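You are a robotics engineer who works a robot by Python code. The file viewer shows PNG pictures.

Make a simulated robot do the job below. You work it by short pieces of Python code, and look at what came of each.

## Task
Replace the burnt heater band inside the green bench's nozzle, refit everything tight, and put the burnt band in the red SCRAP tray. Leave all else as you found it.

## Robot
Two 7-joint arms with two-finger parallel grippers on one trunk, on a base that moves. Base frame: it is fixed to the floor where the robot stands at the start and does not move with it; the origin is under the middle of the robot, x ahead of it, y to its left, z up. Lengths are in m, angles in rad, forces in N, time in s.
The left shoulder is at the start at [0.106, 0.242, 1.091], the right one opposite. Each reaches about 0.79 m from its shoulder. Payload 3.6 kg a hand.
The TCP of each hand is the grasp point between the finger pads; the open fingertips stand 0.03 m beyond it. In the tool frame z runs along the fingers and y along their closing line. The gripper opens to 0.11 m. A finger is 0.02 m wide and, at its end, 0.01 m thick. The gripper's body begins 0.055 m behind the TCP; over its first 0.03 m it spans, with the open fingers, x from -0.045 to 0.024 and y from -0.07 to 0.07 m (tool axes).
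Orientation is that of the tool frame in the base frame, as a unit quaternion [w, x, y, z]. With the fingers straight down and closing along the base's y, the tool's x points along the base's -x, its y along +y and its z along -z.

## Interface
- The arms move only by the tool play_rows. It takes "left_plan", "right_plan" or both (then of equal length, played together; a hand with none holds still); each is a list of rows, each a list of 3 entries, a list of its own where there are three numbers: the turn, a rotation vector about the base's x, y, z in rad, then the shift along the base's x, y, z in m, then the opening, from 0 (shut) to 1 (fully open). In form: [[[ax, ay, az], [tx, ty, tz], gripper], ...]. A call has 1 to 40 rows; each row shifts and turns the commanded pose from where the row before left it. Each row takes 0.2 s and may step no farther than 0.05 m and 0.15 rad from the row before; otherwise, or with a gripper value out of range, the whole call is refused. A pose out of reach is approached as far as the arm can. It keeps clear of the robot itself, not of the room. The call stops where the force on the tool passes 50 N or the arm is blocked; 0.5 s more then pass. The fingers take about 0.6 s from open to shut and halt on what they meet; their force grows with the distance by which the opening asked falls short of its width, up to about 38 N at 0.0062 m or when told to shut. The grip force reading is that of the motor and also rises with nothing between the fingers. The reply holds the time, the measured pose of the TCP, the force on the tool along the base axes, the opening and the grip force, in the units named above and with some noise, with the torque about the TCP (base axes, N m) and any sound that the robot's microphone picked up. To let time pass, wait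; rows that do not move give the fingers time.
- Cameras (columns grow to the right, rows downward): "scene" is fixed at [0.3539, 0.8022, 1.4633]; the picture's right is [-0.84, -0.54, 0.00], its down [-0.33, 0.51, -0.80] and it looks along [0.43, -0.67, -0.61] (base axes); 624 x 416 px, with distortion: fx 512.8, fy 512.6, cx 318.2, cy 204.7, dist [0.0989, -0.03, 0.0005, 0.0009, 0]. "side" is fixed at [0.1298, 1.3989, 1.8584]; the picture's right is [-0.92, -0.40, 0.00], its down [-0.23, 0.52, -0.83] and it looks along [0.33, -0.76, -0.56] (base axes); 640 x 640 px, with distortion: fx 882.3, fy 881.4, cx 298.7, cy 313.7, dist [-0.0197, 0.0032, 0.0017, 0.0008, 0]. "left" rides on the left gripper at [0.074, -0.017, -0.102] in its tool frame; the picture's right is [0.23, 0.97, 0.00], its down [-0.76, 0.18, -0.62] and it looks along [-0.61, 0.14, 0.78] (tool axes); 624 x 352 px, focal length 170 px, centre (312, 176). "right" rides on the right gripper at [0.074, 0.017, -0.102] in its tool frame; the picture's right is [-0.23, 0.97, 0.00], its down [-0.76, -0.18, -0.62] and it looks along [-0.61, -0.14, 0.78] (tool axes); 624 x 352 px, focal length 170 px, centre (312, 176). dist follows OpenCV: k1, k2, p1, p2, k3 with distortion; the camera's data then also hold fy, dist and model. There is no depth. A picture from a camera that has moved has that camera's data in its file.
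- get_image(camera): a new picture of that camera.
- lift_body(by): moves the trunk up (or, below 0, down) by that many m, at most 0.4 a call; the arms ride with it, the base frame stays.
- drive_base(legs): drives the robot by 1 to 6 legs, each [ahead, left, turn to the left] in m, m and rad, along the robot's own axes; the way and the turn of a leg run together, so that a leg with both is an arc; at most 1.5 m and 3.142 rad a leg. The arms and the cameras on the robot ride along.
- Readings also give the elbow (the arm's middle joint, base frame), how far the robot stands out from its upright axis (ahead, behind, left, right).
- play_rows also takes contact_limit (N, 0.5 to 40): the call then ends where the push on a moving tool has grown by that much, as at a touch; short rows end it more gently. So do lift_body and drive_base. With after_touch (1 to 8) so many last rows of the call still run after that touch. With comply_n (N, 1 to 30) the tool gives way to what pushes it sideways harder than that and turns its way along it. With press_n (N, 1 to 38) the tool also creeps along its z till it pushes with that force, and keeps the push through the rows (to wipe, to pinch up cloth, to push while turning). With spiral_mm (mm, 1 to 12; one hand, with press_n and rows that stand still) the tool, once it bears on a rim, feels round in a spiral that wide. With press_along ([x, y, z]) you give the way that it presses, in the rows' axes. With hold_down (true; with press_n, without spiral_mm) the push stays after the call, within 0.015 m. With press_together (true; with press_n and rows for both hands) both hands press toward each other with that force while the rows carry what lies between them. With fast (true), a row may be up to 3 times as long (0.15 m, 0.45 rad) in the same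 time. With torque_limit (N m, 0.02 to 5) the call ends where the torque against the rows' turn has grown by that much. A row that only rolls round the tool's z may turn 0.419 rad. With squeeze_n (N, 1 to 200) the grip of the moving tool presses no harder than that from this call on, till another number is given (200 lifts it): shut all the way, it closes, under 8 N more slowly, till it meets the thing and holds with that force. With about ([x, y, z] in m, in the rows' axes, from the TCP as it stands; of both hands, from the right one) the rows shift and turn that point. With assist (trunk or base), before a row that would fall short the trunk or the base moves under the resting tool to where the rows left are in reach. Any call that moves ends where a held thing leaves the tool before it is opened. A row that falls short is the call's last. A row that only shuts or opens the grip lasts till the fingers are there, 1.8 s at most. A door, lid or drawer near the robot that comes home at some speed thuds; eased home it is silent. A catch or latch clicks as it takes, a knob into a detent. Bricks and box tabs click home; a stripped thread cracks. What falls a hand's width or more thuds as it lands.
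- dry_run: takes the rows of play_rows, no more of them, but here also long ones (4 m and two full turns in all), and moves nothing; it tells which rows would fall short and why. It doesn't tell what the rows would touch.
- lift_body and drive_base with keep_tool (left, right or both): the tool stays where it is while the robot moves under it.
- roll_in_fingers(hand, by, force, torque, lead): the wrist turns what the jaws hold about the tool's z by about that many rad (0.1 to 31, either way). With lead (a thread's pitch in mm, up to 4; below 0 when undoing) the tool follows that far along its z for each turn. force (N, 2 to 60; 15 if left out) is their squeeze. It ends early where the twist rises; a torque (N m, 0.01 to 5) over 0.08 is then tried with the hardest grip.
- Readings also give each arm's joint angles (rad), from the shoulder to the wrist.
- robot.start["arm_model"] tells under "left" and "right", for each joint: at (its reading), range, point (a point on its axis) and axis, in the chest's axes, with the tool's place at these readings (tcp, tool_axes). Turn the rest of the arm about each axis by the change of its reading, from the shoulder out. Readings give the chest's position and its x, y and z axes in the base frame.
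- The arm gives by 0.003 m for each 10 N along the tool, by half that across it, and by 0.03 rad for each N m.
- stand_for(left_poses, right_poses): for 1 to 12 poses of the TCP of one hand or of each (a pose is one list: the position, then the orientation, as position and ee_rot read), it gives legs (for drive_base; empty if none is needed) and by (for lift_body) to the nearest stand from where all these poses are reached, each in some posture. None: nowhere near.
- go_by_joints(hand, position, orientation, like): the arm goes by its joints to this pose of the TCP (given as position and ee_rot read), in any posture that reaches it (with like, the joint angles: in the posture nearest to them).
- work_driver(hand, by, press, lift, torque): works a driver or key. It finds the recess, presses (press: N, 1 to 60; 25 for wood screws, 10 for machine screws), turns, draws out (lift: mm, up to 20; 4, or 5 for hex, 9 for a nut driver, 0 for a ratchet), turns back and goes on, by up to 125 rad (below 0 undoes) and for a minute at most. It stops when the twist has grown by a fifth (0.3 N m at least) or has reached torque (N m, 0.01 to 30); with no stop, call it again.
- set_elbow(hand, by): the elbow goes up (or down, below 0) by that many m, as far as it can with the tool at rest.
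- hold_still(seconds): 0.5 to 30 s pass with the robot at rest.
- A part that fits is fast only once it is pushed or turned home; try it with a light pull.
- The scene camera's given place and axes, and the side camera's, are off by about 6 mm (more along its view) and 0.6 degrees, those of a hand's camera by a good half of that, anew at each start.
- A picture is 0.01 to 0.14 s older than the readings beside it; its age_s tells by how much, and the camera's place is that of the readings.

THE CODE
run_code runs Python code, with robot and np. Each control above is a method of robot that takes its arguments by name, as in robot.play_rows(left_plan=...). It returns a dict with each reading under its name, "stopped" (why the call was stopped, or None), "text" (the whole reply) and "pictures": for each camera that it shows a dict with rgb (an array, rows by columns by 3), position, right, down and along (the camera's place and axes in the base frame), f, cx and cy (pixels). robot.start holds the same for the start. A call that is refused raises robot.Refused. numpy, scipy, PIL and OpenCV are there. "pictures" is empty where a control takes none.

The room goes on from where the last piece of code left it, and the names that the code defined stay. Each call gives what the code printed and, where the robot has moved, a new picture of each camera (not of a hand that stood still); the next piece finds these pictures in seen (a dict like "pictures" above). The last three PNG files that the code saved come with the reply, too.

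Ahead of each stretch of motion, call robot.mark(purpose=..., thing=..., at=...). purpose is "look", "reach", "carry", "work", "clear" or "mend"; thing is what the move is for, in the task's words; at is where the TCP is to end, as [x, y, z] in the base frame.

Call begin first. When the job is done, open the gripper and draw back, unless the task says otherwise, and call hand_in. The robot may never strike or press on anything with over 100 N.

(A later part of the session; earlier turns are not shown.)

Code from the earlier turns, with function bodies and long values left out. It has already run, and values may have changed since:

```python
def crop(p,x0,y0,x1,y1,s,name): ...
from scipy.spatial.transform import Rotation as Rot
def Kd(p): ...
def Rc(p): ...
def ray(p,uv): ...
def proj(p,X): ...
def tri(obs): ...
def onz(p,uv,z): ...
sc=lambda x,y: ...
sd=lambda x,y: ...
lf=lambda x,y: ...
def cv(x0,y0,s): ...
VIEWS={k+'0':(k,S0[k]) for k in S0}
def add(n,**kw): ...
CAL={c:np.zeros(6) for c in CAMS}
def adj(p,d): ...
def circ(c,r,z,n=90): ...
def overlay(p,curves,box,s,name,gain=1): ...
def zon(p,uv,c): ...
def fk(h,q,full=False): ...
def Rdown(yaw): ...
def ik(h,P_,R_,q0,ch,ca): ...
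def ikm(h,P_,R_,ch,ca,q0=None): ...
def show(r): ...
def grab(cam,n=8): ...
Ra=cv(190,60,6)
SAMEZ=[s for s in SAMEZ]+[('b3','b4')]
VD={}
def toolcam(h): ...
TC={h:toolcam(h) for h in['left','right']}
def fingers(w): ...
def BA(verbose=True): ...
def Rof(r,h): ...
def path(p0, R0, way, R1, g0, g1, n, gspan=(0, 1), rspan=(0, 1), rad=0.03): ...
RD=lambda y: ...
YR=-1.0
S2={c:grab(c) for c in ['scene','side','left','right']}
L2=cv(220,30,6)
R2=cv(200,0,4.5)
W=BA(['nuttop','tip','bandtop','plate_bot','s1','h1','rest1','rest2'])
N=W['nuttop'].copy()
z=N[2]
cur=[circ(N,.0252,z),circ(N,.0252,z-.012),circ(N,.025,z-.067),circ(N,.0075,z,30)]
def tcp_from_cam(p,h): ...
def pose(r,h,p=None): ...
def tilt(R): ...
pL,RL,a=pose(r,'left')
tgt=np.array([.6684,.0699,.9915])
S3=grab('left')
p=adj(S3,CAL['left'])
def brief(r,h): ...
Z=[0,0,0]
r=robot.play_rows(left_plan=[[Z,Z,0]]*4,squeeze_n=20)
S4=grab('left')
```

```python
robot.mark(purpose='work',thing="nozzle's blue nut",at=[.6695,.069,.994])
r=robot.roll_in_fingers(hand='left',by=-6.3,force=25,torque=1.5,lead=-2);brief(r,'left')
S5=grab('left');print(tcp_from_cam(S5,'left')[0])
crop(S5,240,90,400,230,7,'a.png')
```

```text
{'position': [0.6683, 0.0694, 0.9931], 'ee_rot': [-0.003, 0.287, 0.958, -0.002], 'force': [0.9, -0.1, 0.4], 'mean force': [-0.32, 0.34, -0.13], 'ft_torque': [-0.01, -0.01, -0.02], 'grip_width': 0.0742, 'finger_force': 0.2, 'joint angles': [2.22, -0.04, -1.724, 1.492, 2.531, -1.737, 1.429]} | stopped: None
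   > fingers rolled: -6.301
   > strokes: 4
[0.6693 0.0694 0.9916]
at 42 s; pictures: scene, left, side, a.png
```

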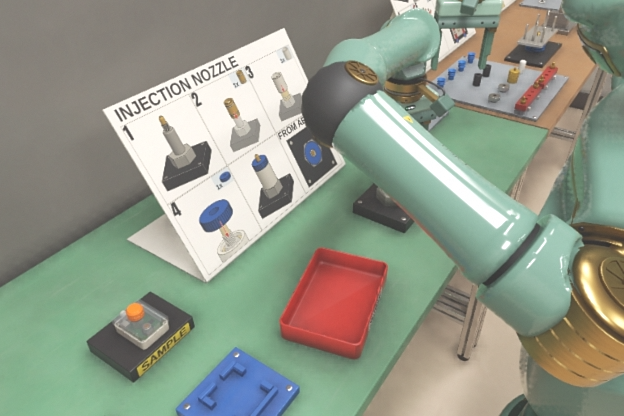

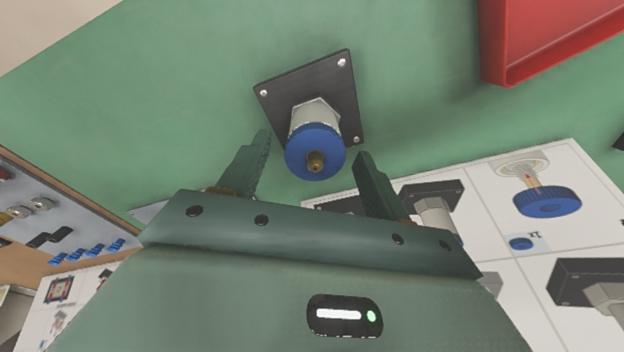

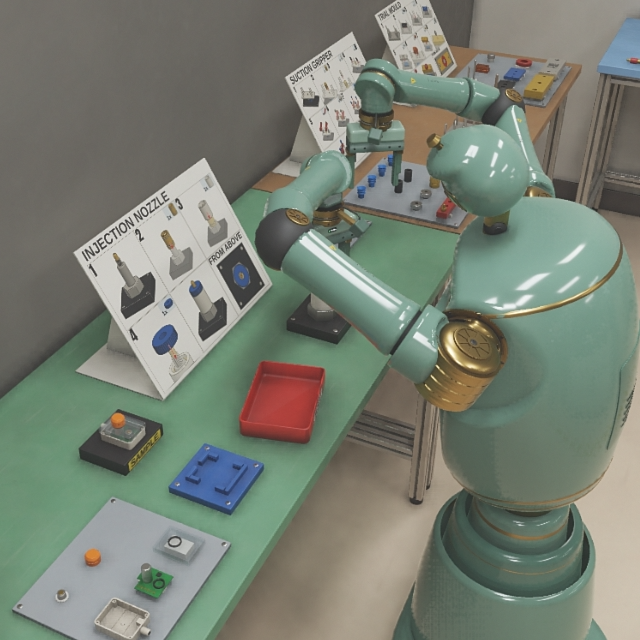

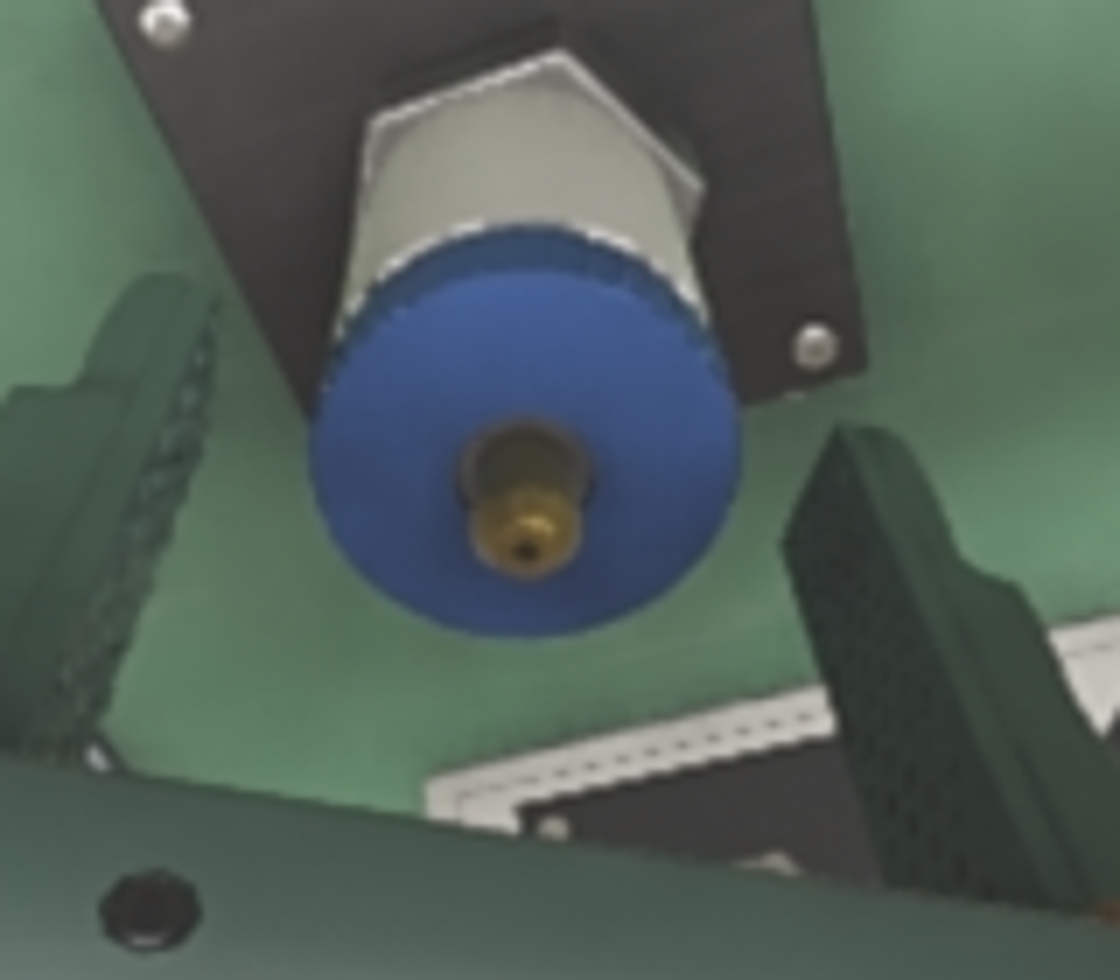

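```python
robot.mark(purpose='work',thing="nozzle's blue nut",at=[.669,.069,1.0])
r=robot.roll_in_fingers(hand='left',by=-31,force=20,torque=1.0,lead=-1.6);brief(r,'left')
S6=grab('left');print(tcp_from_cam(S6,'left')[0])
crop(S6,240,90,400,230,7,'a.png')
```

```text
{'position': [0.669, 0.0699, 0.9977], 'ee_rot': [-0.002, -0.48, 0.877, -0.002], 'force': [1.0, 1.2, -1.1], 'mean force': [0.48, 0.19, 0.33], 'ft_torque': [0.01, -0.01, -0.01], 'grip_width': 0.0742, 'finger_force': 0.1, 'joint angles': [2.529, -0.133, -2.053, 1.496, 2.789, -1.395, 2.677]} | stopped: None
   > fingers rolled: -17.279
   > strokes: 7
[0.67   0.0698 0.9966]
at 115 s; pictures: scene, left, side, a.png
```

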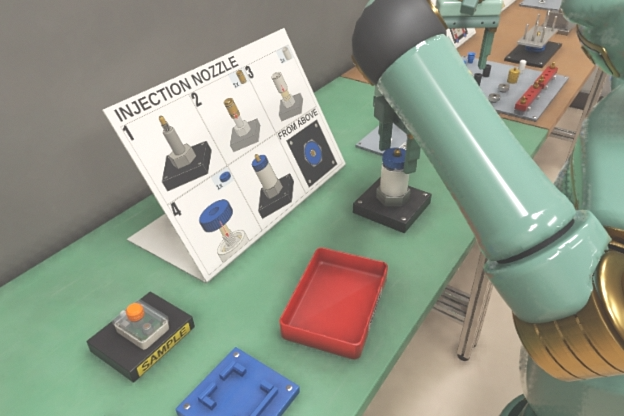

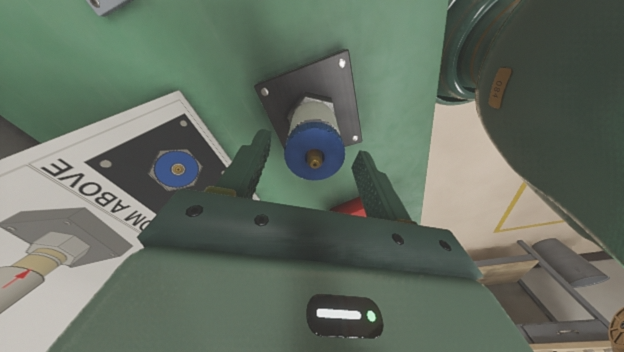

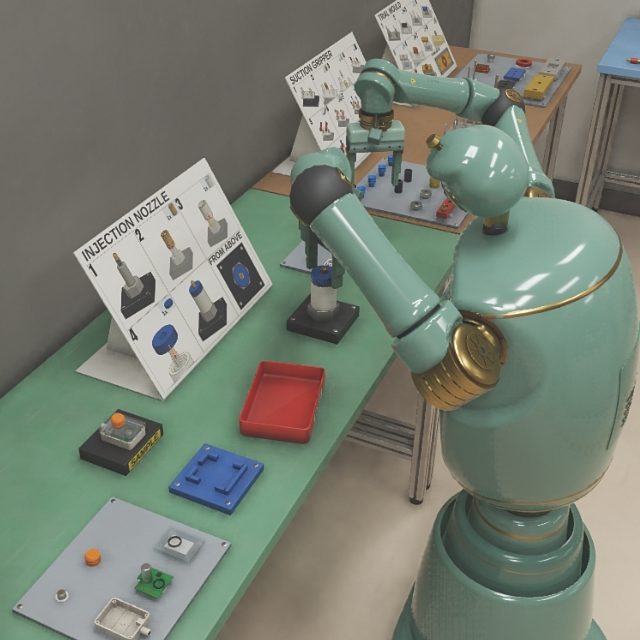

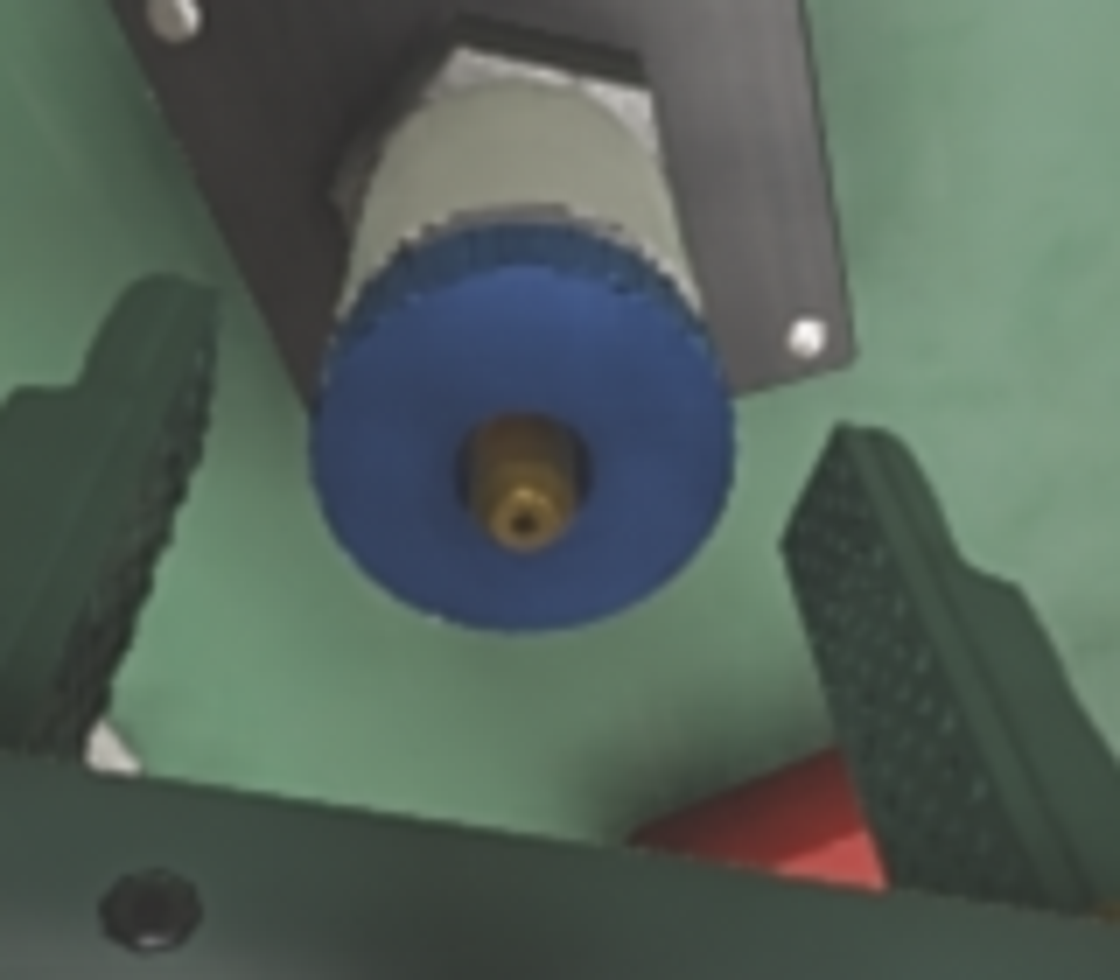

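```python
print(r['text'])
robot.mark(purpose='work',thing="nozzle's blue nut",at=[.669,.069,1.003])
r=robot.roll_in_fingers(hand='left',by=-31,force=20,torque=1.0,lead=-1.5);brief(r,'left');print(r['left_elbow'])
S7=grab('left');print(tcp_from_cam(S7,'left')[0])
crop(S7,240,90,400,230,7,'a.png')
```

```text
time: 114.9
left_position: [0.669, 0.0699, 0.9977]
left_ee_rot: [-0.002, -0.48, 0.877, -0.002]
left_force: [1.0, 1.2, -1.1]
left_mean force: [0.48, 0.19, 0.33]
left_ft_torque: [0.01, -0.01, -0.01]
left_grip_width: 0.0742
left_finger_force: 0.1
left_joint angles: [2.529, -0.133, -2.053, 1.496, 2.789, -1.395, 2.677]
left_elbow: [0.57, 0.3288, 1.2801]
right_position: [0.6678, -0.182, 1.0788]
right_ee_rot: [-0.001, 0.484, 0.875, -0.002]
right_force: [0.1, -0.1, 0.1]
right_mean force: [0.06, -0.11, 0.09]
right_ft_torque: [-0.04, 0.0, -0.02]
right_grip_width: 0.082
right_finger_force: 0.0
right_joint angles: [2.513, 1.127, -1.826, 1.899, -2.019, 2.318, -2.201]
right_elbow: [0.4552, -0.3573, 1.1862]
trunk travel left (down, up): [-0.207, 0.556]
robot x, y, heading: [0.22, 0.1575, -0.003]
stands out: [0.508, 0.305, 0.301, 0.582]
chest position: [0.3113, 0.1552, 1.0933]
chest axes: [[0.9696, -0.0049, -0.2447], [0.0051, 1.0, 0.0002], [0.2447, -0.0015, 0.9696]]
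fingers rolled: -17.279
strokes: 7
{'position': [0.6699, 0.07, 1.0032], 'ee_rot': [-0.003, -0.486, 0.874, 0.005], 'force': [-0.2, -0.5, -1.2], 'ft_torque': [0.02, 0.01, -0.01], 'grip_width': 0.0489, 'finger_force': 18.6, 'joint angles': [2.522, -0.126, -2.028, 1.473, 2.803, -1.454, 2.714]} | stopped: it has come off its thread and is still held
   > fingers rolled: -6.283
   > strokes: 3
   > stopped: it has come off its thread and is still held
[0.5737, 0.3296, 1.2743]
[0.6717 0.0698 1.0015]
at 146 s; pictures: scene, left, side, a.png
```

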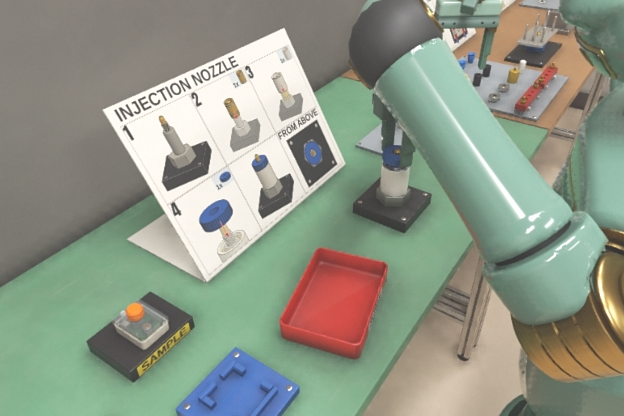

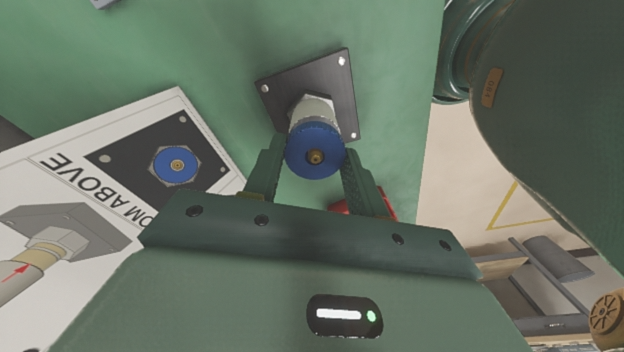

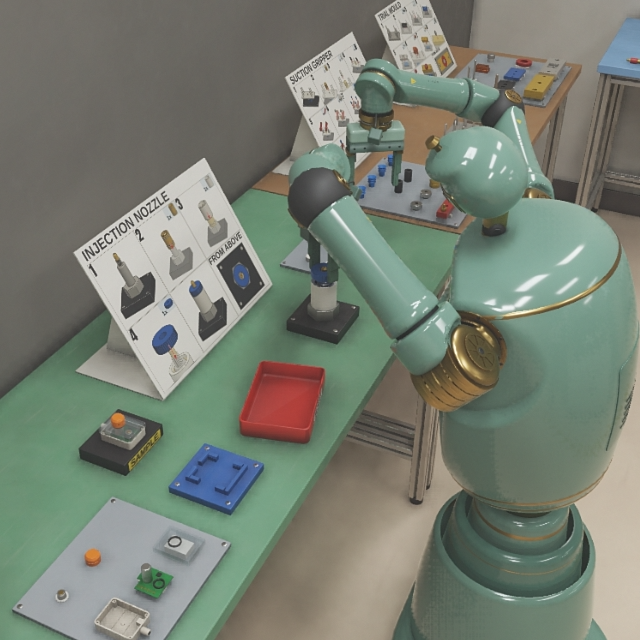

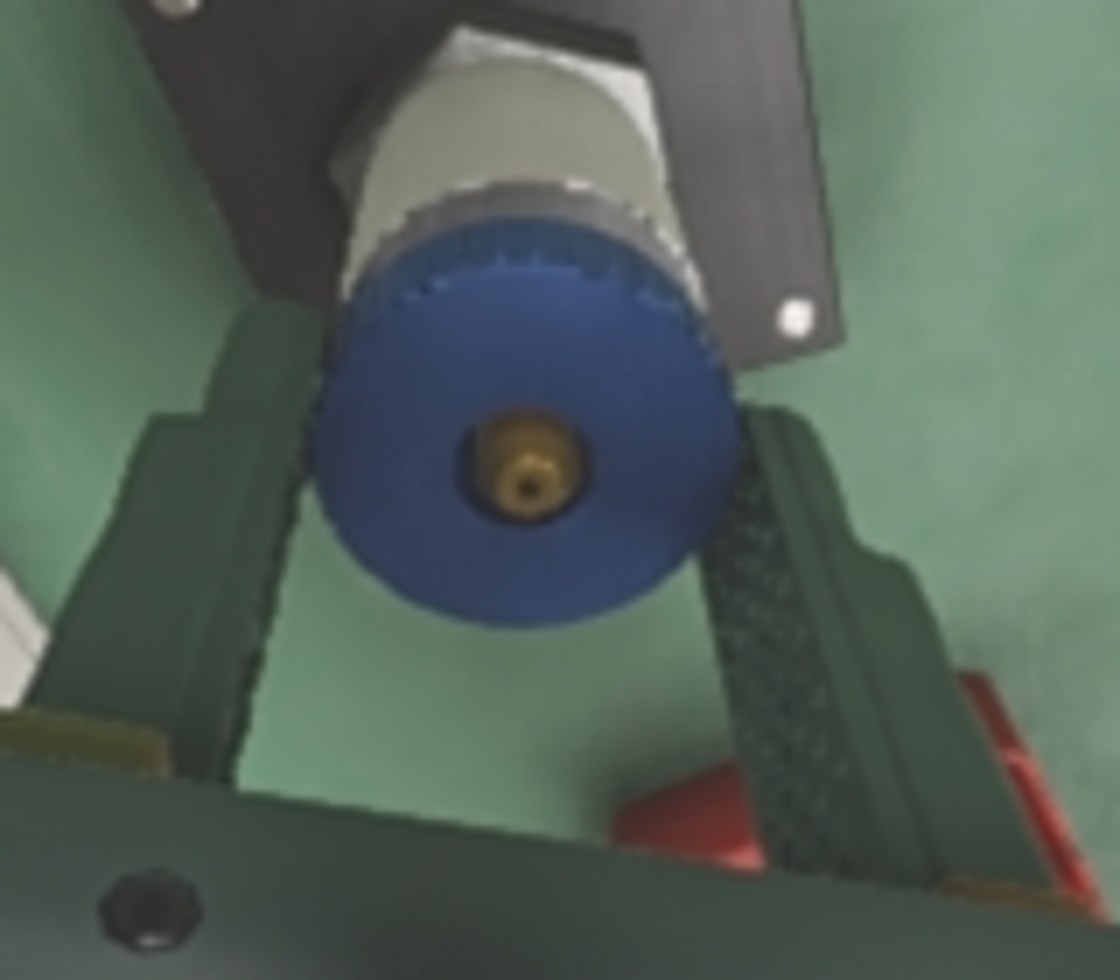

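```python
rNut=r;pL,RL,a=pose(r,'left',S7);print(pL,tilt(RL))
NUT_OFF=pL.copy()
N=np.array([.6695,.0695,.971])
still=lambda g,n:[[[0,0,0],[0,0,0],g]]*n
lp0=path(pL,RL,[pL+[0,0,.03]],None,0,0,4)
lp0=[[Z,[0,0,dz],0] for dz in(.003,.007,.011,.014)]
p1=pL+[0,0,.035]
lp1=path(p1,RL,[p1+[0,0,.02],[.69,.30,1.06],[.70,.56,1.02]],RD(0.2),0,0,17,rad=.05)
lp=lp0+lp1
pR,RR,a=pose(r,'right');print(pR,a,tilt(RR))
rp=still(.75,11)+path(pR,RR,[[N[0],N[1],1.04]],RD(YR),.75,.68,10)
print(len(lp),len(rp),max(np.linalg.norm(x[1]) for x in lp+rp))
print(robot.dry_run(left_plan=lp,right_plan=rp)['text'])
```

```text
[0.6708 0.0699 1.0024] (array([-0.0101,  0.0058, -0.9999]), 1.015)
[ 0.6681 -0.1821  1.0791] [ 0.6684 -0.1822  1.0793] (array([-0.0037, -0.0025, -1.    ]), -1.0105)
21 21 0.03544305858836392
every row is in reach
at 146 s; pictures: scene, side
```

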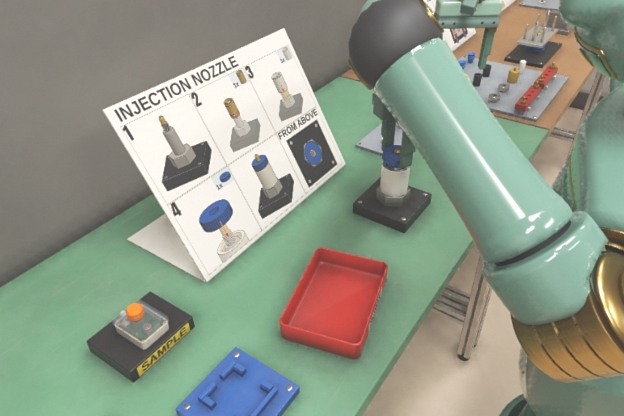

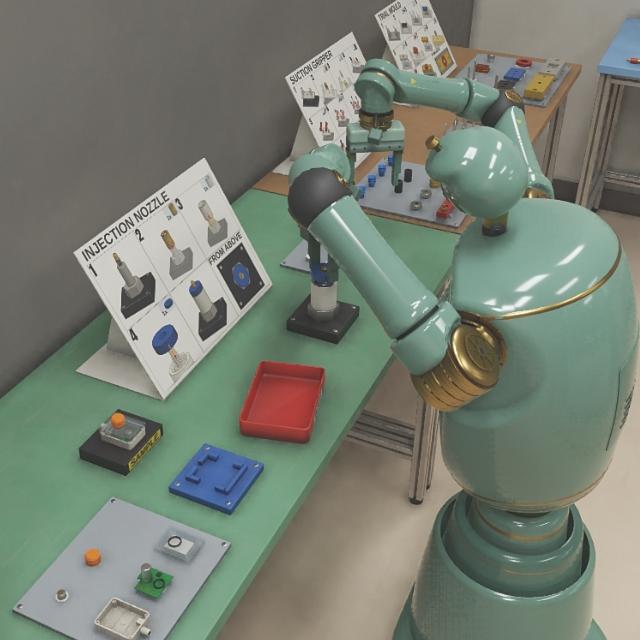

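```python
robot.mark(purpose='carry',thing="nozzle's blue nut (right hand on to the sleeve)",at=[.70,.56,1.02])
r=robot.play_rows(left_plan=lp,right_plan=rp);brief(r,'left');brief(r,'right')
S8={c:grab(c) for c in ['scene','side','left','right']}
print(tcp_from_cam(S8['right'],'right')[0])
p=adj(S8['right'],CAL['right'])
overlay(p,[circ(N,.025,.959),circ(N,.025,.903)],(260,70,370,180),10,'a.png')
crop(S8['scene'],340,120,450,240,8,'b.png')
```

```text
{'position': [0.6969, 0.5604, 1.023], 'ee_rot': [0.001, -0.101, 0.995, -0.001], 'force': [-0.2, 0.0, -0.3], 'ft_torque': [0.02, 0.0, -0.02], 'grip_width': 0.0489, 'finger_force': 18.0, 'joint angles': [2.449, 1.241, -1.937, 1.796, 2.58, -2.182, 1.511]} | stopped: None
{'position': [0.669, 0.0674, 1.0411], 'ee_rot': [0.001, 0.482, 0.876, 0.0], 'force': [0.3, 0.2, -0.4], 'ft_torque': [-0.03, 0.02, -0.01], 'grip_width': 0.0754, 'finger_force': 0.1, 'joint angles': [2.196, 0.49, -1.546, 1.885, -1.874, 2.039, -1.407]} | stopped: None
[0.6698 0.0686 1.0415]
at 151 s; pictures: scene, right, left, side, a.png, b.png
```

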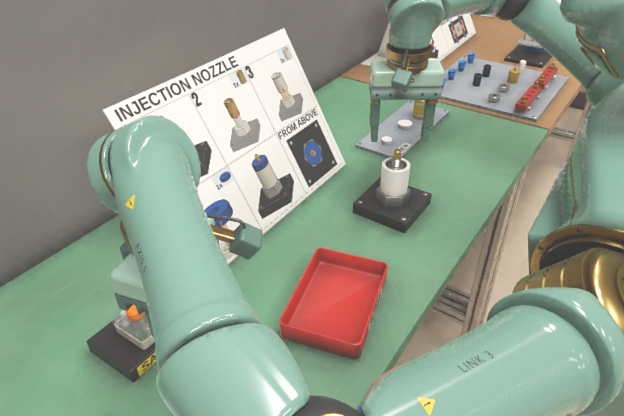

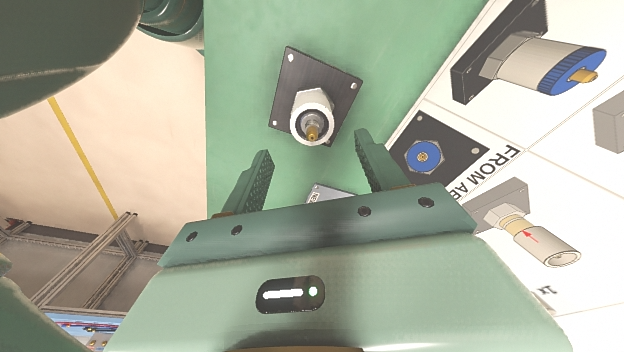

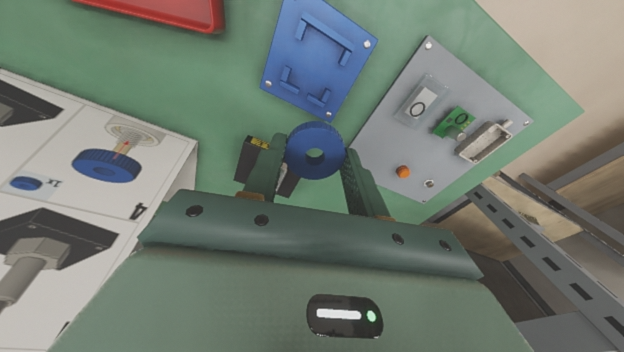

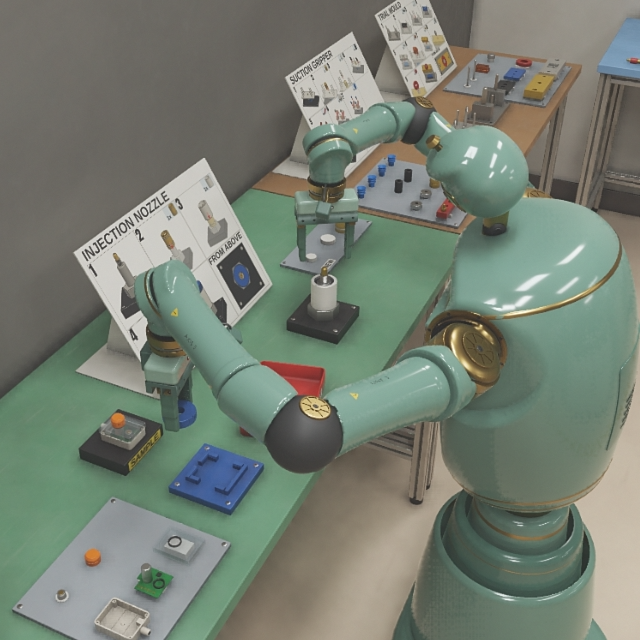

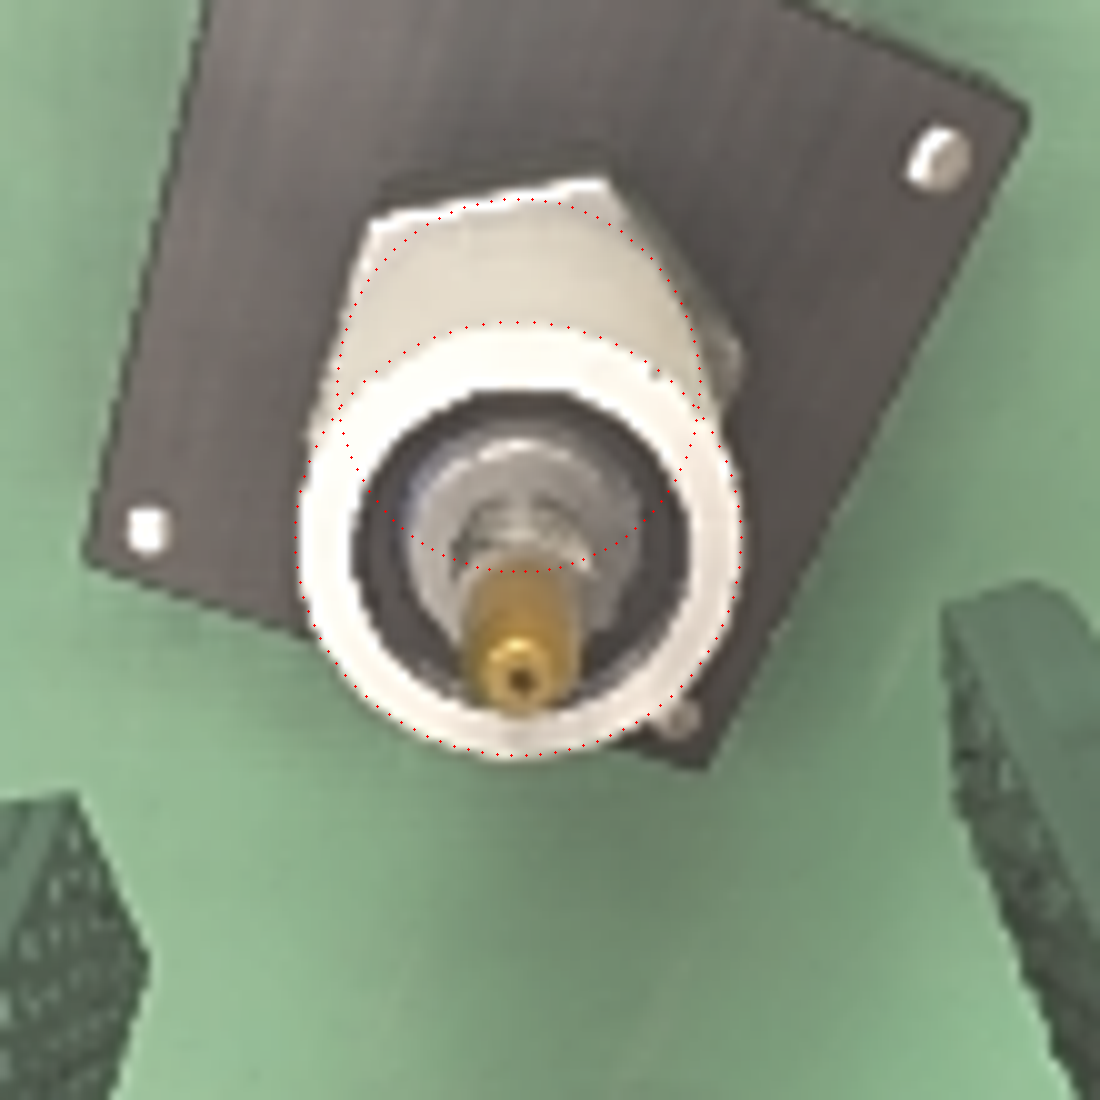

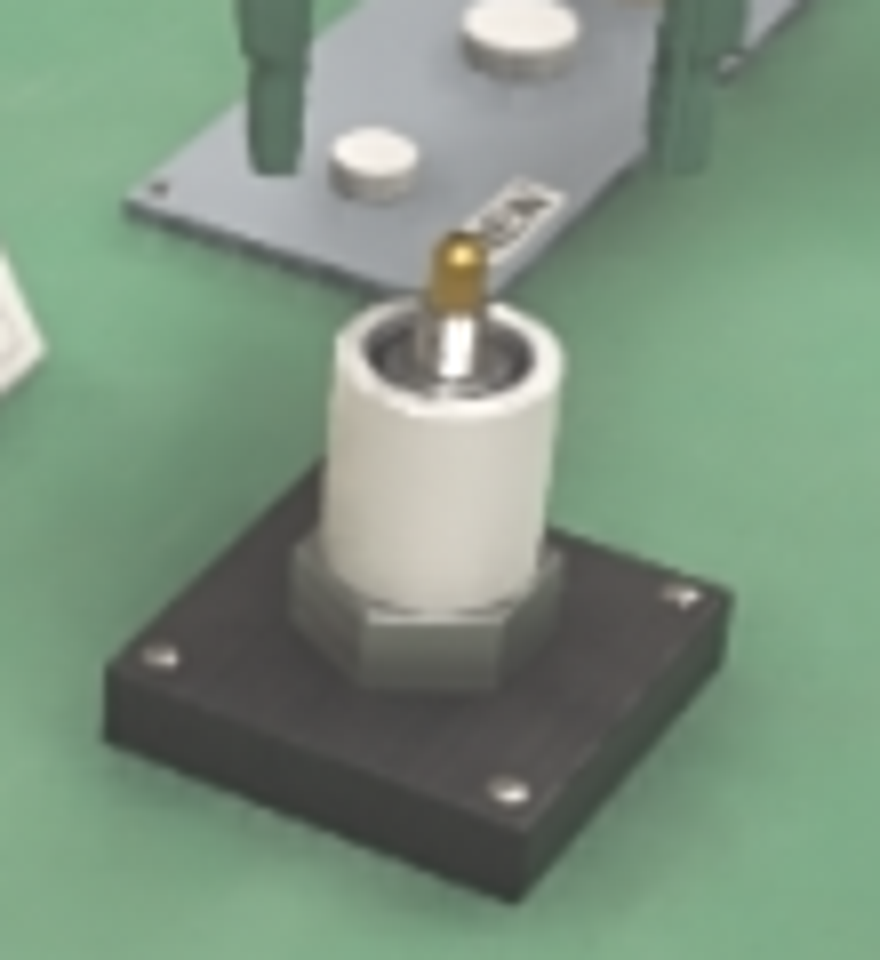

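```python
pR,RR,a=pose(r,'right',S8['right']);print(pR,tilt(RR))
tgt=np.array([.6696,.0692,.958])
robot.mark(purpose='reach',thing="nozzle's white sleeve",at=tgt.tolist())
rp=path(pR,RR,[tgt],None,.68,.56,7)+still(0,4)
r=robot.play_rows(right_plan=rp,squeeze_n=16);brief(r,'right')
S9={c:grab(c) for c in ['scene','side','right']}
print(tcp_from_cam(S9['right'],'right')[0])
crop(S9['right'],240,90,400,230,7,'a.png')
```

```text
[0.6694 0.068  1.0413] (array([ 0.0018, -0.001 , -1.    ]), -1.006)
{'position': [0.6692, 0.0687, 0.9573], 'ee_rot': [0.0, 0.481, 0.876, 0.002], 'force': [0.2, 0.7, 1.7], 'mean force': [0.5, 0.49, 1.5], 'ft_torque': [0.0, -0.02, 0.0], 'grip_width': 0.0495, 'finger_force': 14.2, 'joint angles': [2.03, 0.506, -1.609, 1.979, -1.981, 1.887, -1.278]} | stopped: None
[0.6687 0.0681 0.9579]
at 155 s; pictures: scene, right, side, a.png
```

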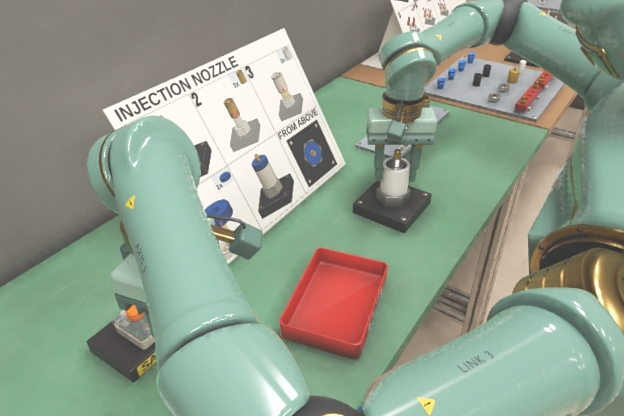

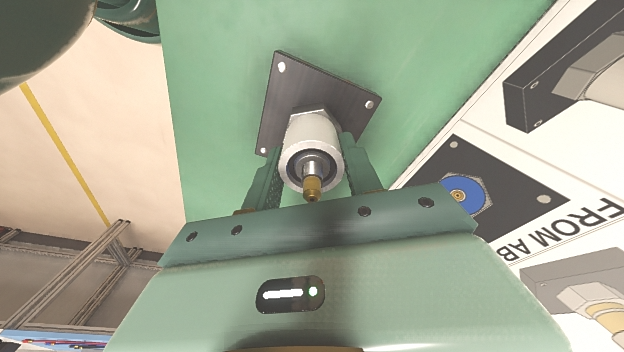

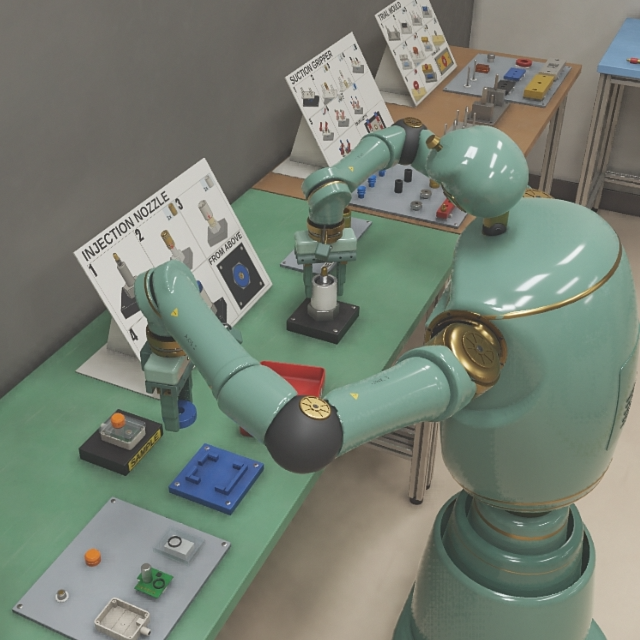

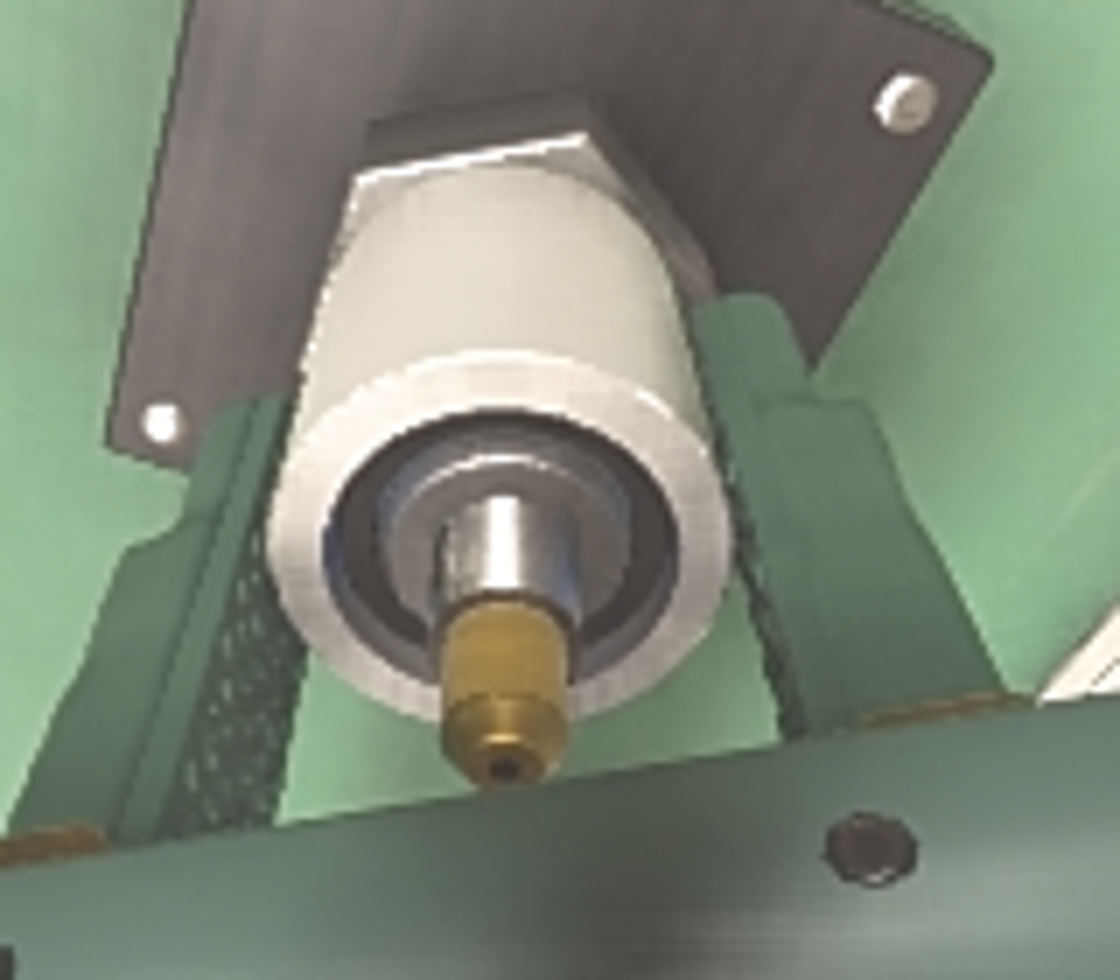

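```python
pR,RR,a=pose(r,'right',S9['right']);SLV=pR.copy();print(SLV)
robot.mark(purpose='work',thing="nozzle's white sleeve",at=(pR+[0,0,.102]).tolist())
rp=[[Z,[0,0,dz],0] for dz in(.002,.005,.008,.011,.012,.012,.013,.015,.014,.010)]
r=robot.play_rows(right_plan=rp);brief(r,'right')
S10={c:grab(c) for c in ['scene','side','right']}
print(tcp_from_cam(S10['right'],'right')[0])
crop(S10['right'],240,60,400,230,6,'a.png')
crop(S10['scene'],340,80,450,240,6,'b.png')
```

```text
[0.669  0.0684 0.9576]
{'position': [0.6695, 0.0688, 1.0603], 'ee_rot': [0.0, 0.481, 0.876, 0.002], 'force': [-0.4, 0.3, -0.8], 'ft_torque': [-0.01, -0.02, 0.01], 'grip_width': 0.0495, 'finger_force': 13.8, 'joint angles': [2.246, 0.482, -1.546, 1.848, -1.838, 2.061, -1.442]} | stopped: None
[0.6691 0.0678 1.0608]
at 157 s; pictures: scene, right, side, a.png, b.png
```

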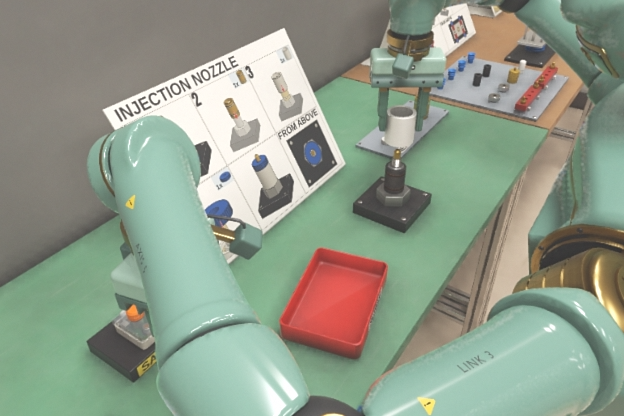

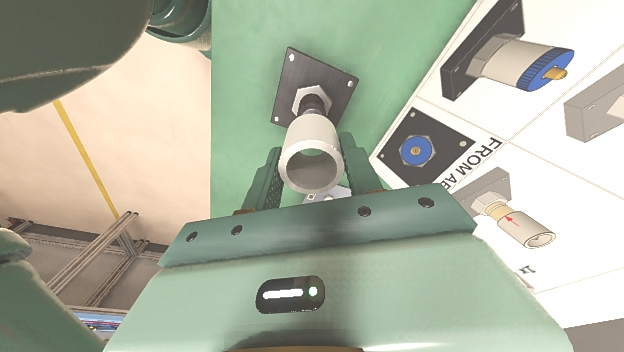

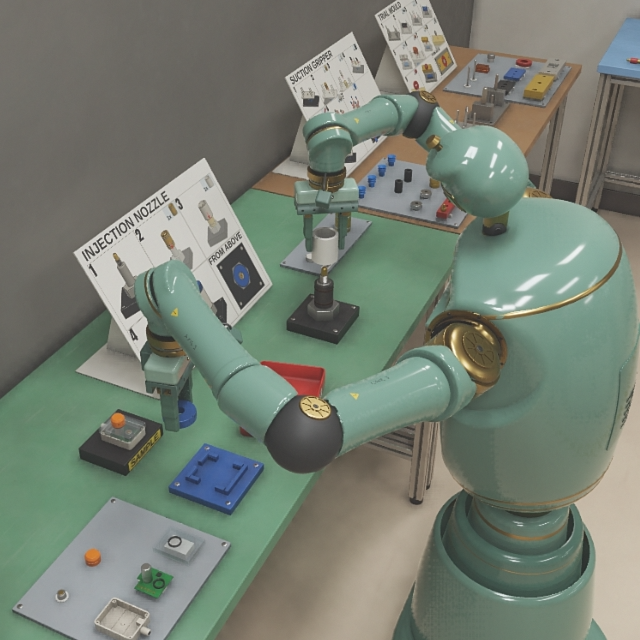

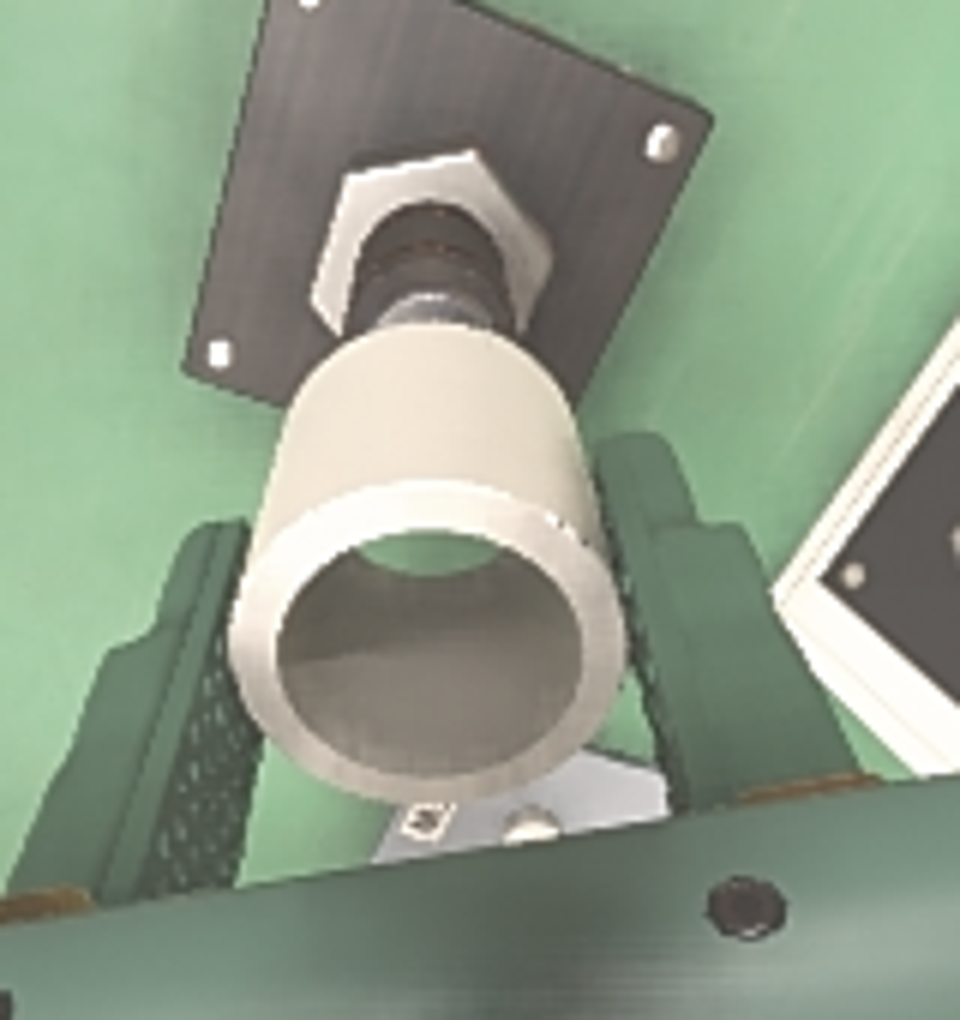

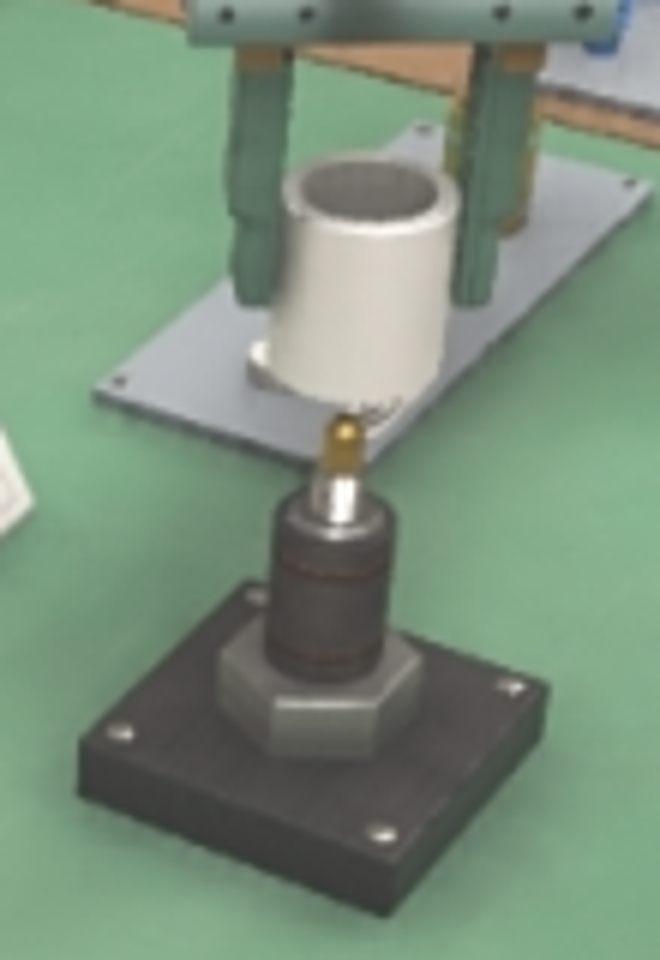

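```python
pR,RR,a=pose(r,'right',S10['right'])
SP=np.array([.669,-.085,.9146])
robot.mark(purpose='carry',thing="nozzle's white sleeve",at=SP.tolist())
r=robot.play_rows(right_plan=path(pR,RR,[[SP[0],SP[1],1.06],SP+[0,0,.008]],None,0,0,12,rad=.08));brief(r,'right')
r=robot.play_rows(right_plan=[[Z,[0,0,-.002],0]]*8,contact_limit=3);brief(r,'right')
S11=grab('right');print(tcp_from_cam(S11,'right')[0])
```

```text
{'position': [0.6692, -0.0811, 0.9214], 'ee_rot': [0.0, 0.481, 0.876, 0.002], 'force': [0.2, 0.5, -0.9], 'ft_torque': [0.0, 0.01, 0.04], 'grip_width': 0.0495, 'finger_force': 14.0, 'joint angles': [2.03, 0.977, -1.738, 2.133, -2.042, 1.829, -1.576]} | stopped: None
{'position': [0.6686, -0.0824, 0.9129], 'ee_rot': [0.0, 0.481, 0.876, 0.002], 'force': [-0.4, -0.2, -0.8], 'ft_torque': [0.01, -0.02, 0.0], 'grip_width': 0.0495, 'finger_force': 14.2, 'joint angles': [2.011, 0.984, -1.745, 2.136, -2.056, 1.81, -1.567]} | stopped: stopped in row 7 (right hand): the force on the tool changed by as much as was asked; the commanded pose now lies on the row's line, as far along as the tool got
   > stopped in row 7 (right hand): the force on the tool changed by as much as was asked; the commanded pose now lies on the row's line, as far along as the tool got
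[ 0.6682 -0.0825  0.9122]
at 162 s; pictures: scene, right, side
```

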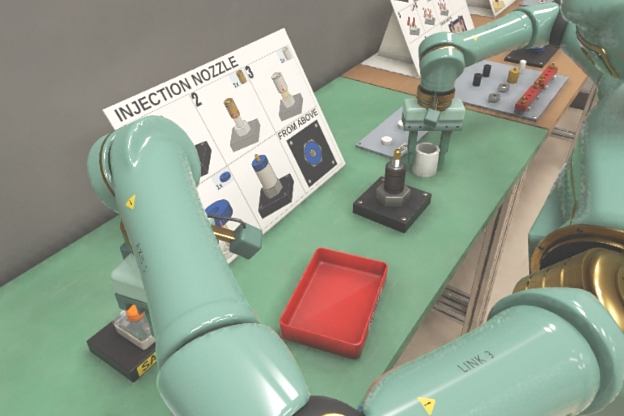

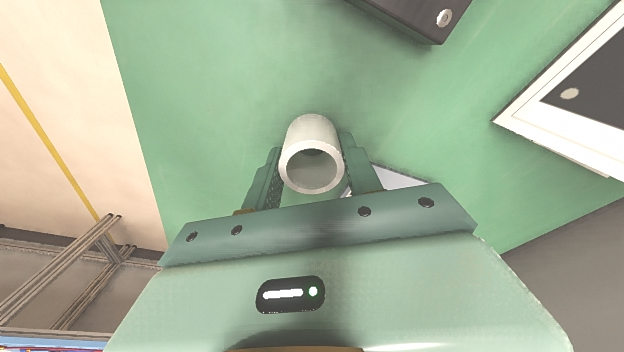

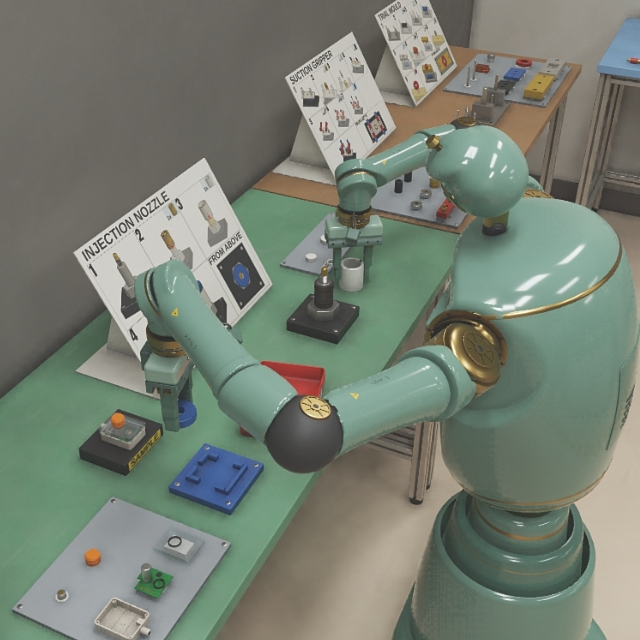

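```python
pR,RR,a=pose(r,'right',S11);SLV_SET=pR.copy();print(SLV_SET)
robot.mark(purpose='clear',thing="nozzle's white sleeve",at=(pR+[0,0,.045]).tolist())
r=robot.play_rows(right_plan=[[Z,Z,.6],[Z,Z,.6],[Z,[0,0,.008],.6],[Z,[0,0,.017],.6],[Z,[0,0,.025],.6]])
p1=pR+[0,0,.05]
tgt=np.array([.6692,.0695,.952])
robot.mark(purpose='reach',thing="burnt heater band",at=tgt.tolist())
r=robot.play_rows(right_plan=path(p1,RR,[[p1[0],p1[1],1.045],[tgt[0],tgt[1],1.045],tgt],None,.6,.5,15,rad=.04));brief(r,'right')
S12={c:grab(c) for c in ['scene','side','right']}
print(tcp_from_cam(S12['right'],'right')[0])
p=adj(S12['right'],CAL['right'])
overlay(p,[circ(N,.018,.953),circ(N,.018,.903)],(250,90,380,220),8,'a.png')
```

```text
[ 0.6684 -0.0825  0.9125]
{'position': [0.6682, 0.0718, 0.9532], 'ee_rot': [-0.001, 0.478, 0.878, 0.0], 'force': [0.2, 0.4, -0.4], 'ft_torque': [-0.02, 0.02, 0.01], 'grip_width': 0.0559, 'finger_force': 0.2, 'joint angles': [2.025, 0.501, -1.618, 1.981, -1.983, 1.876, -1.274]} | stopped: None
[0.6672 0.0703 0.9535]
at 167 s; pictures: scene, right, side, a.png
```

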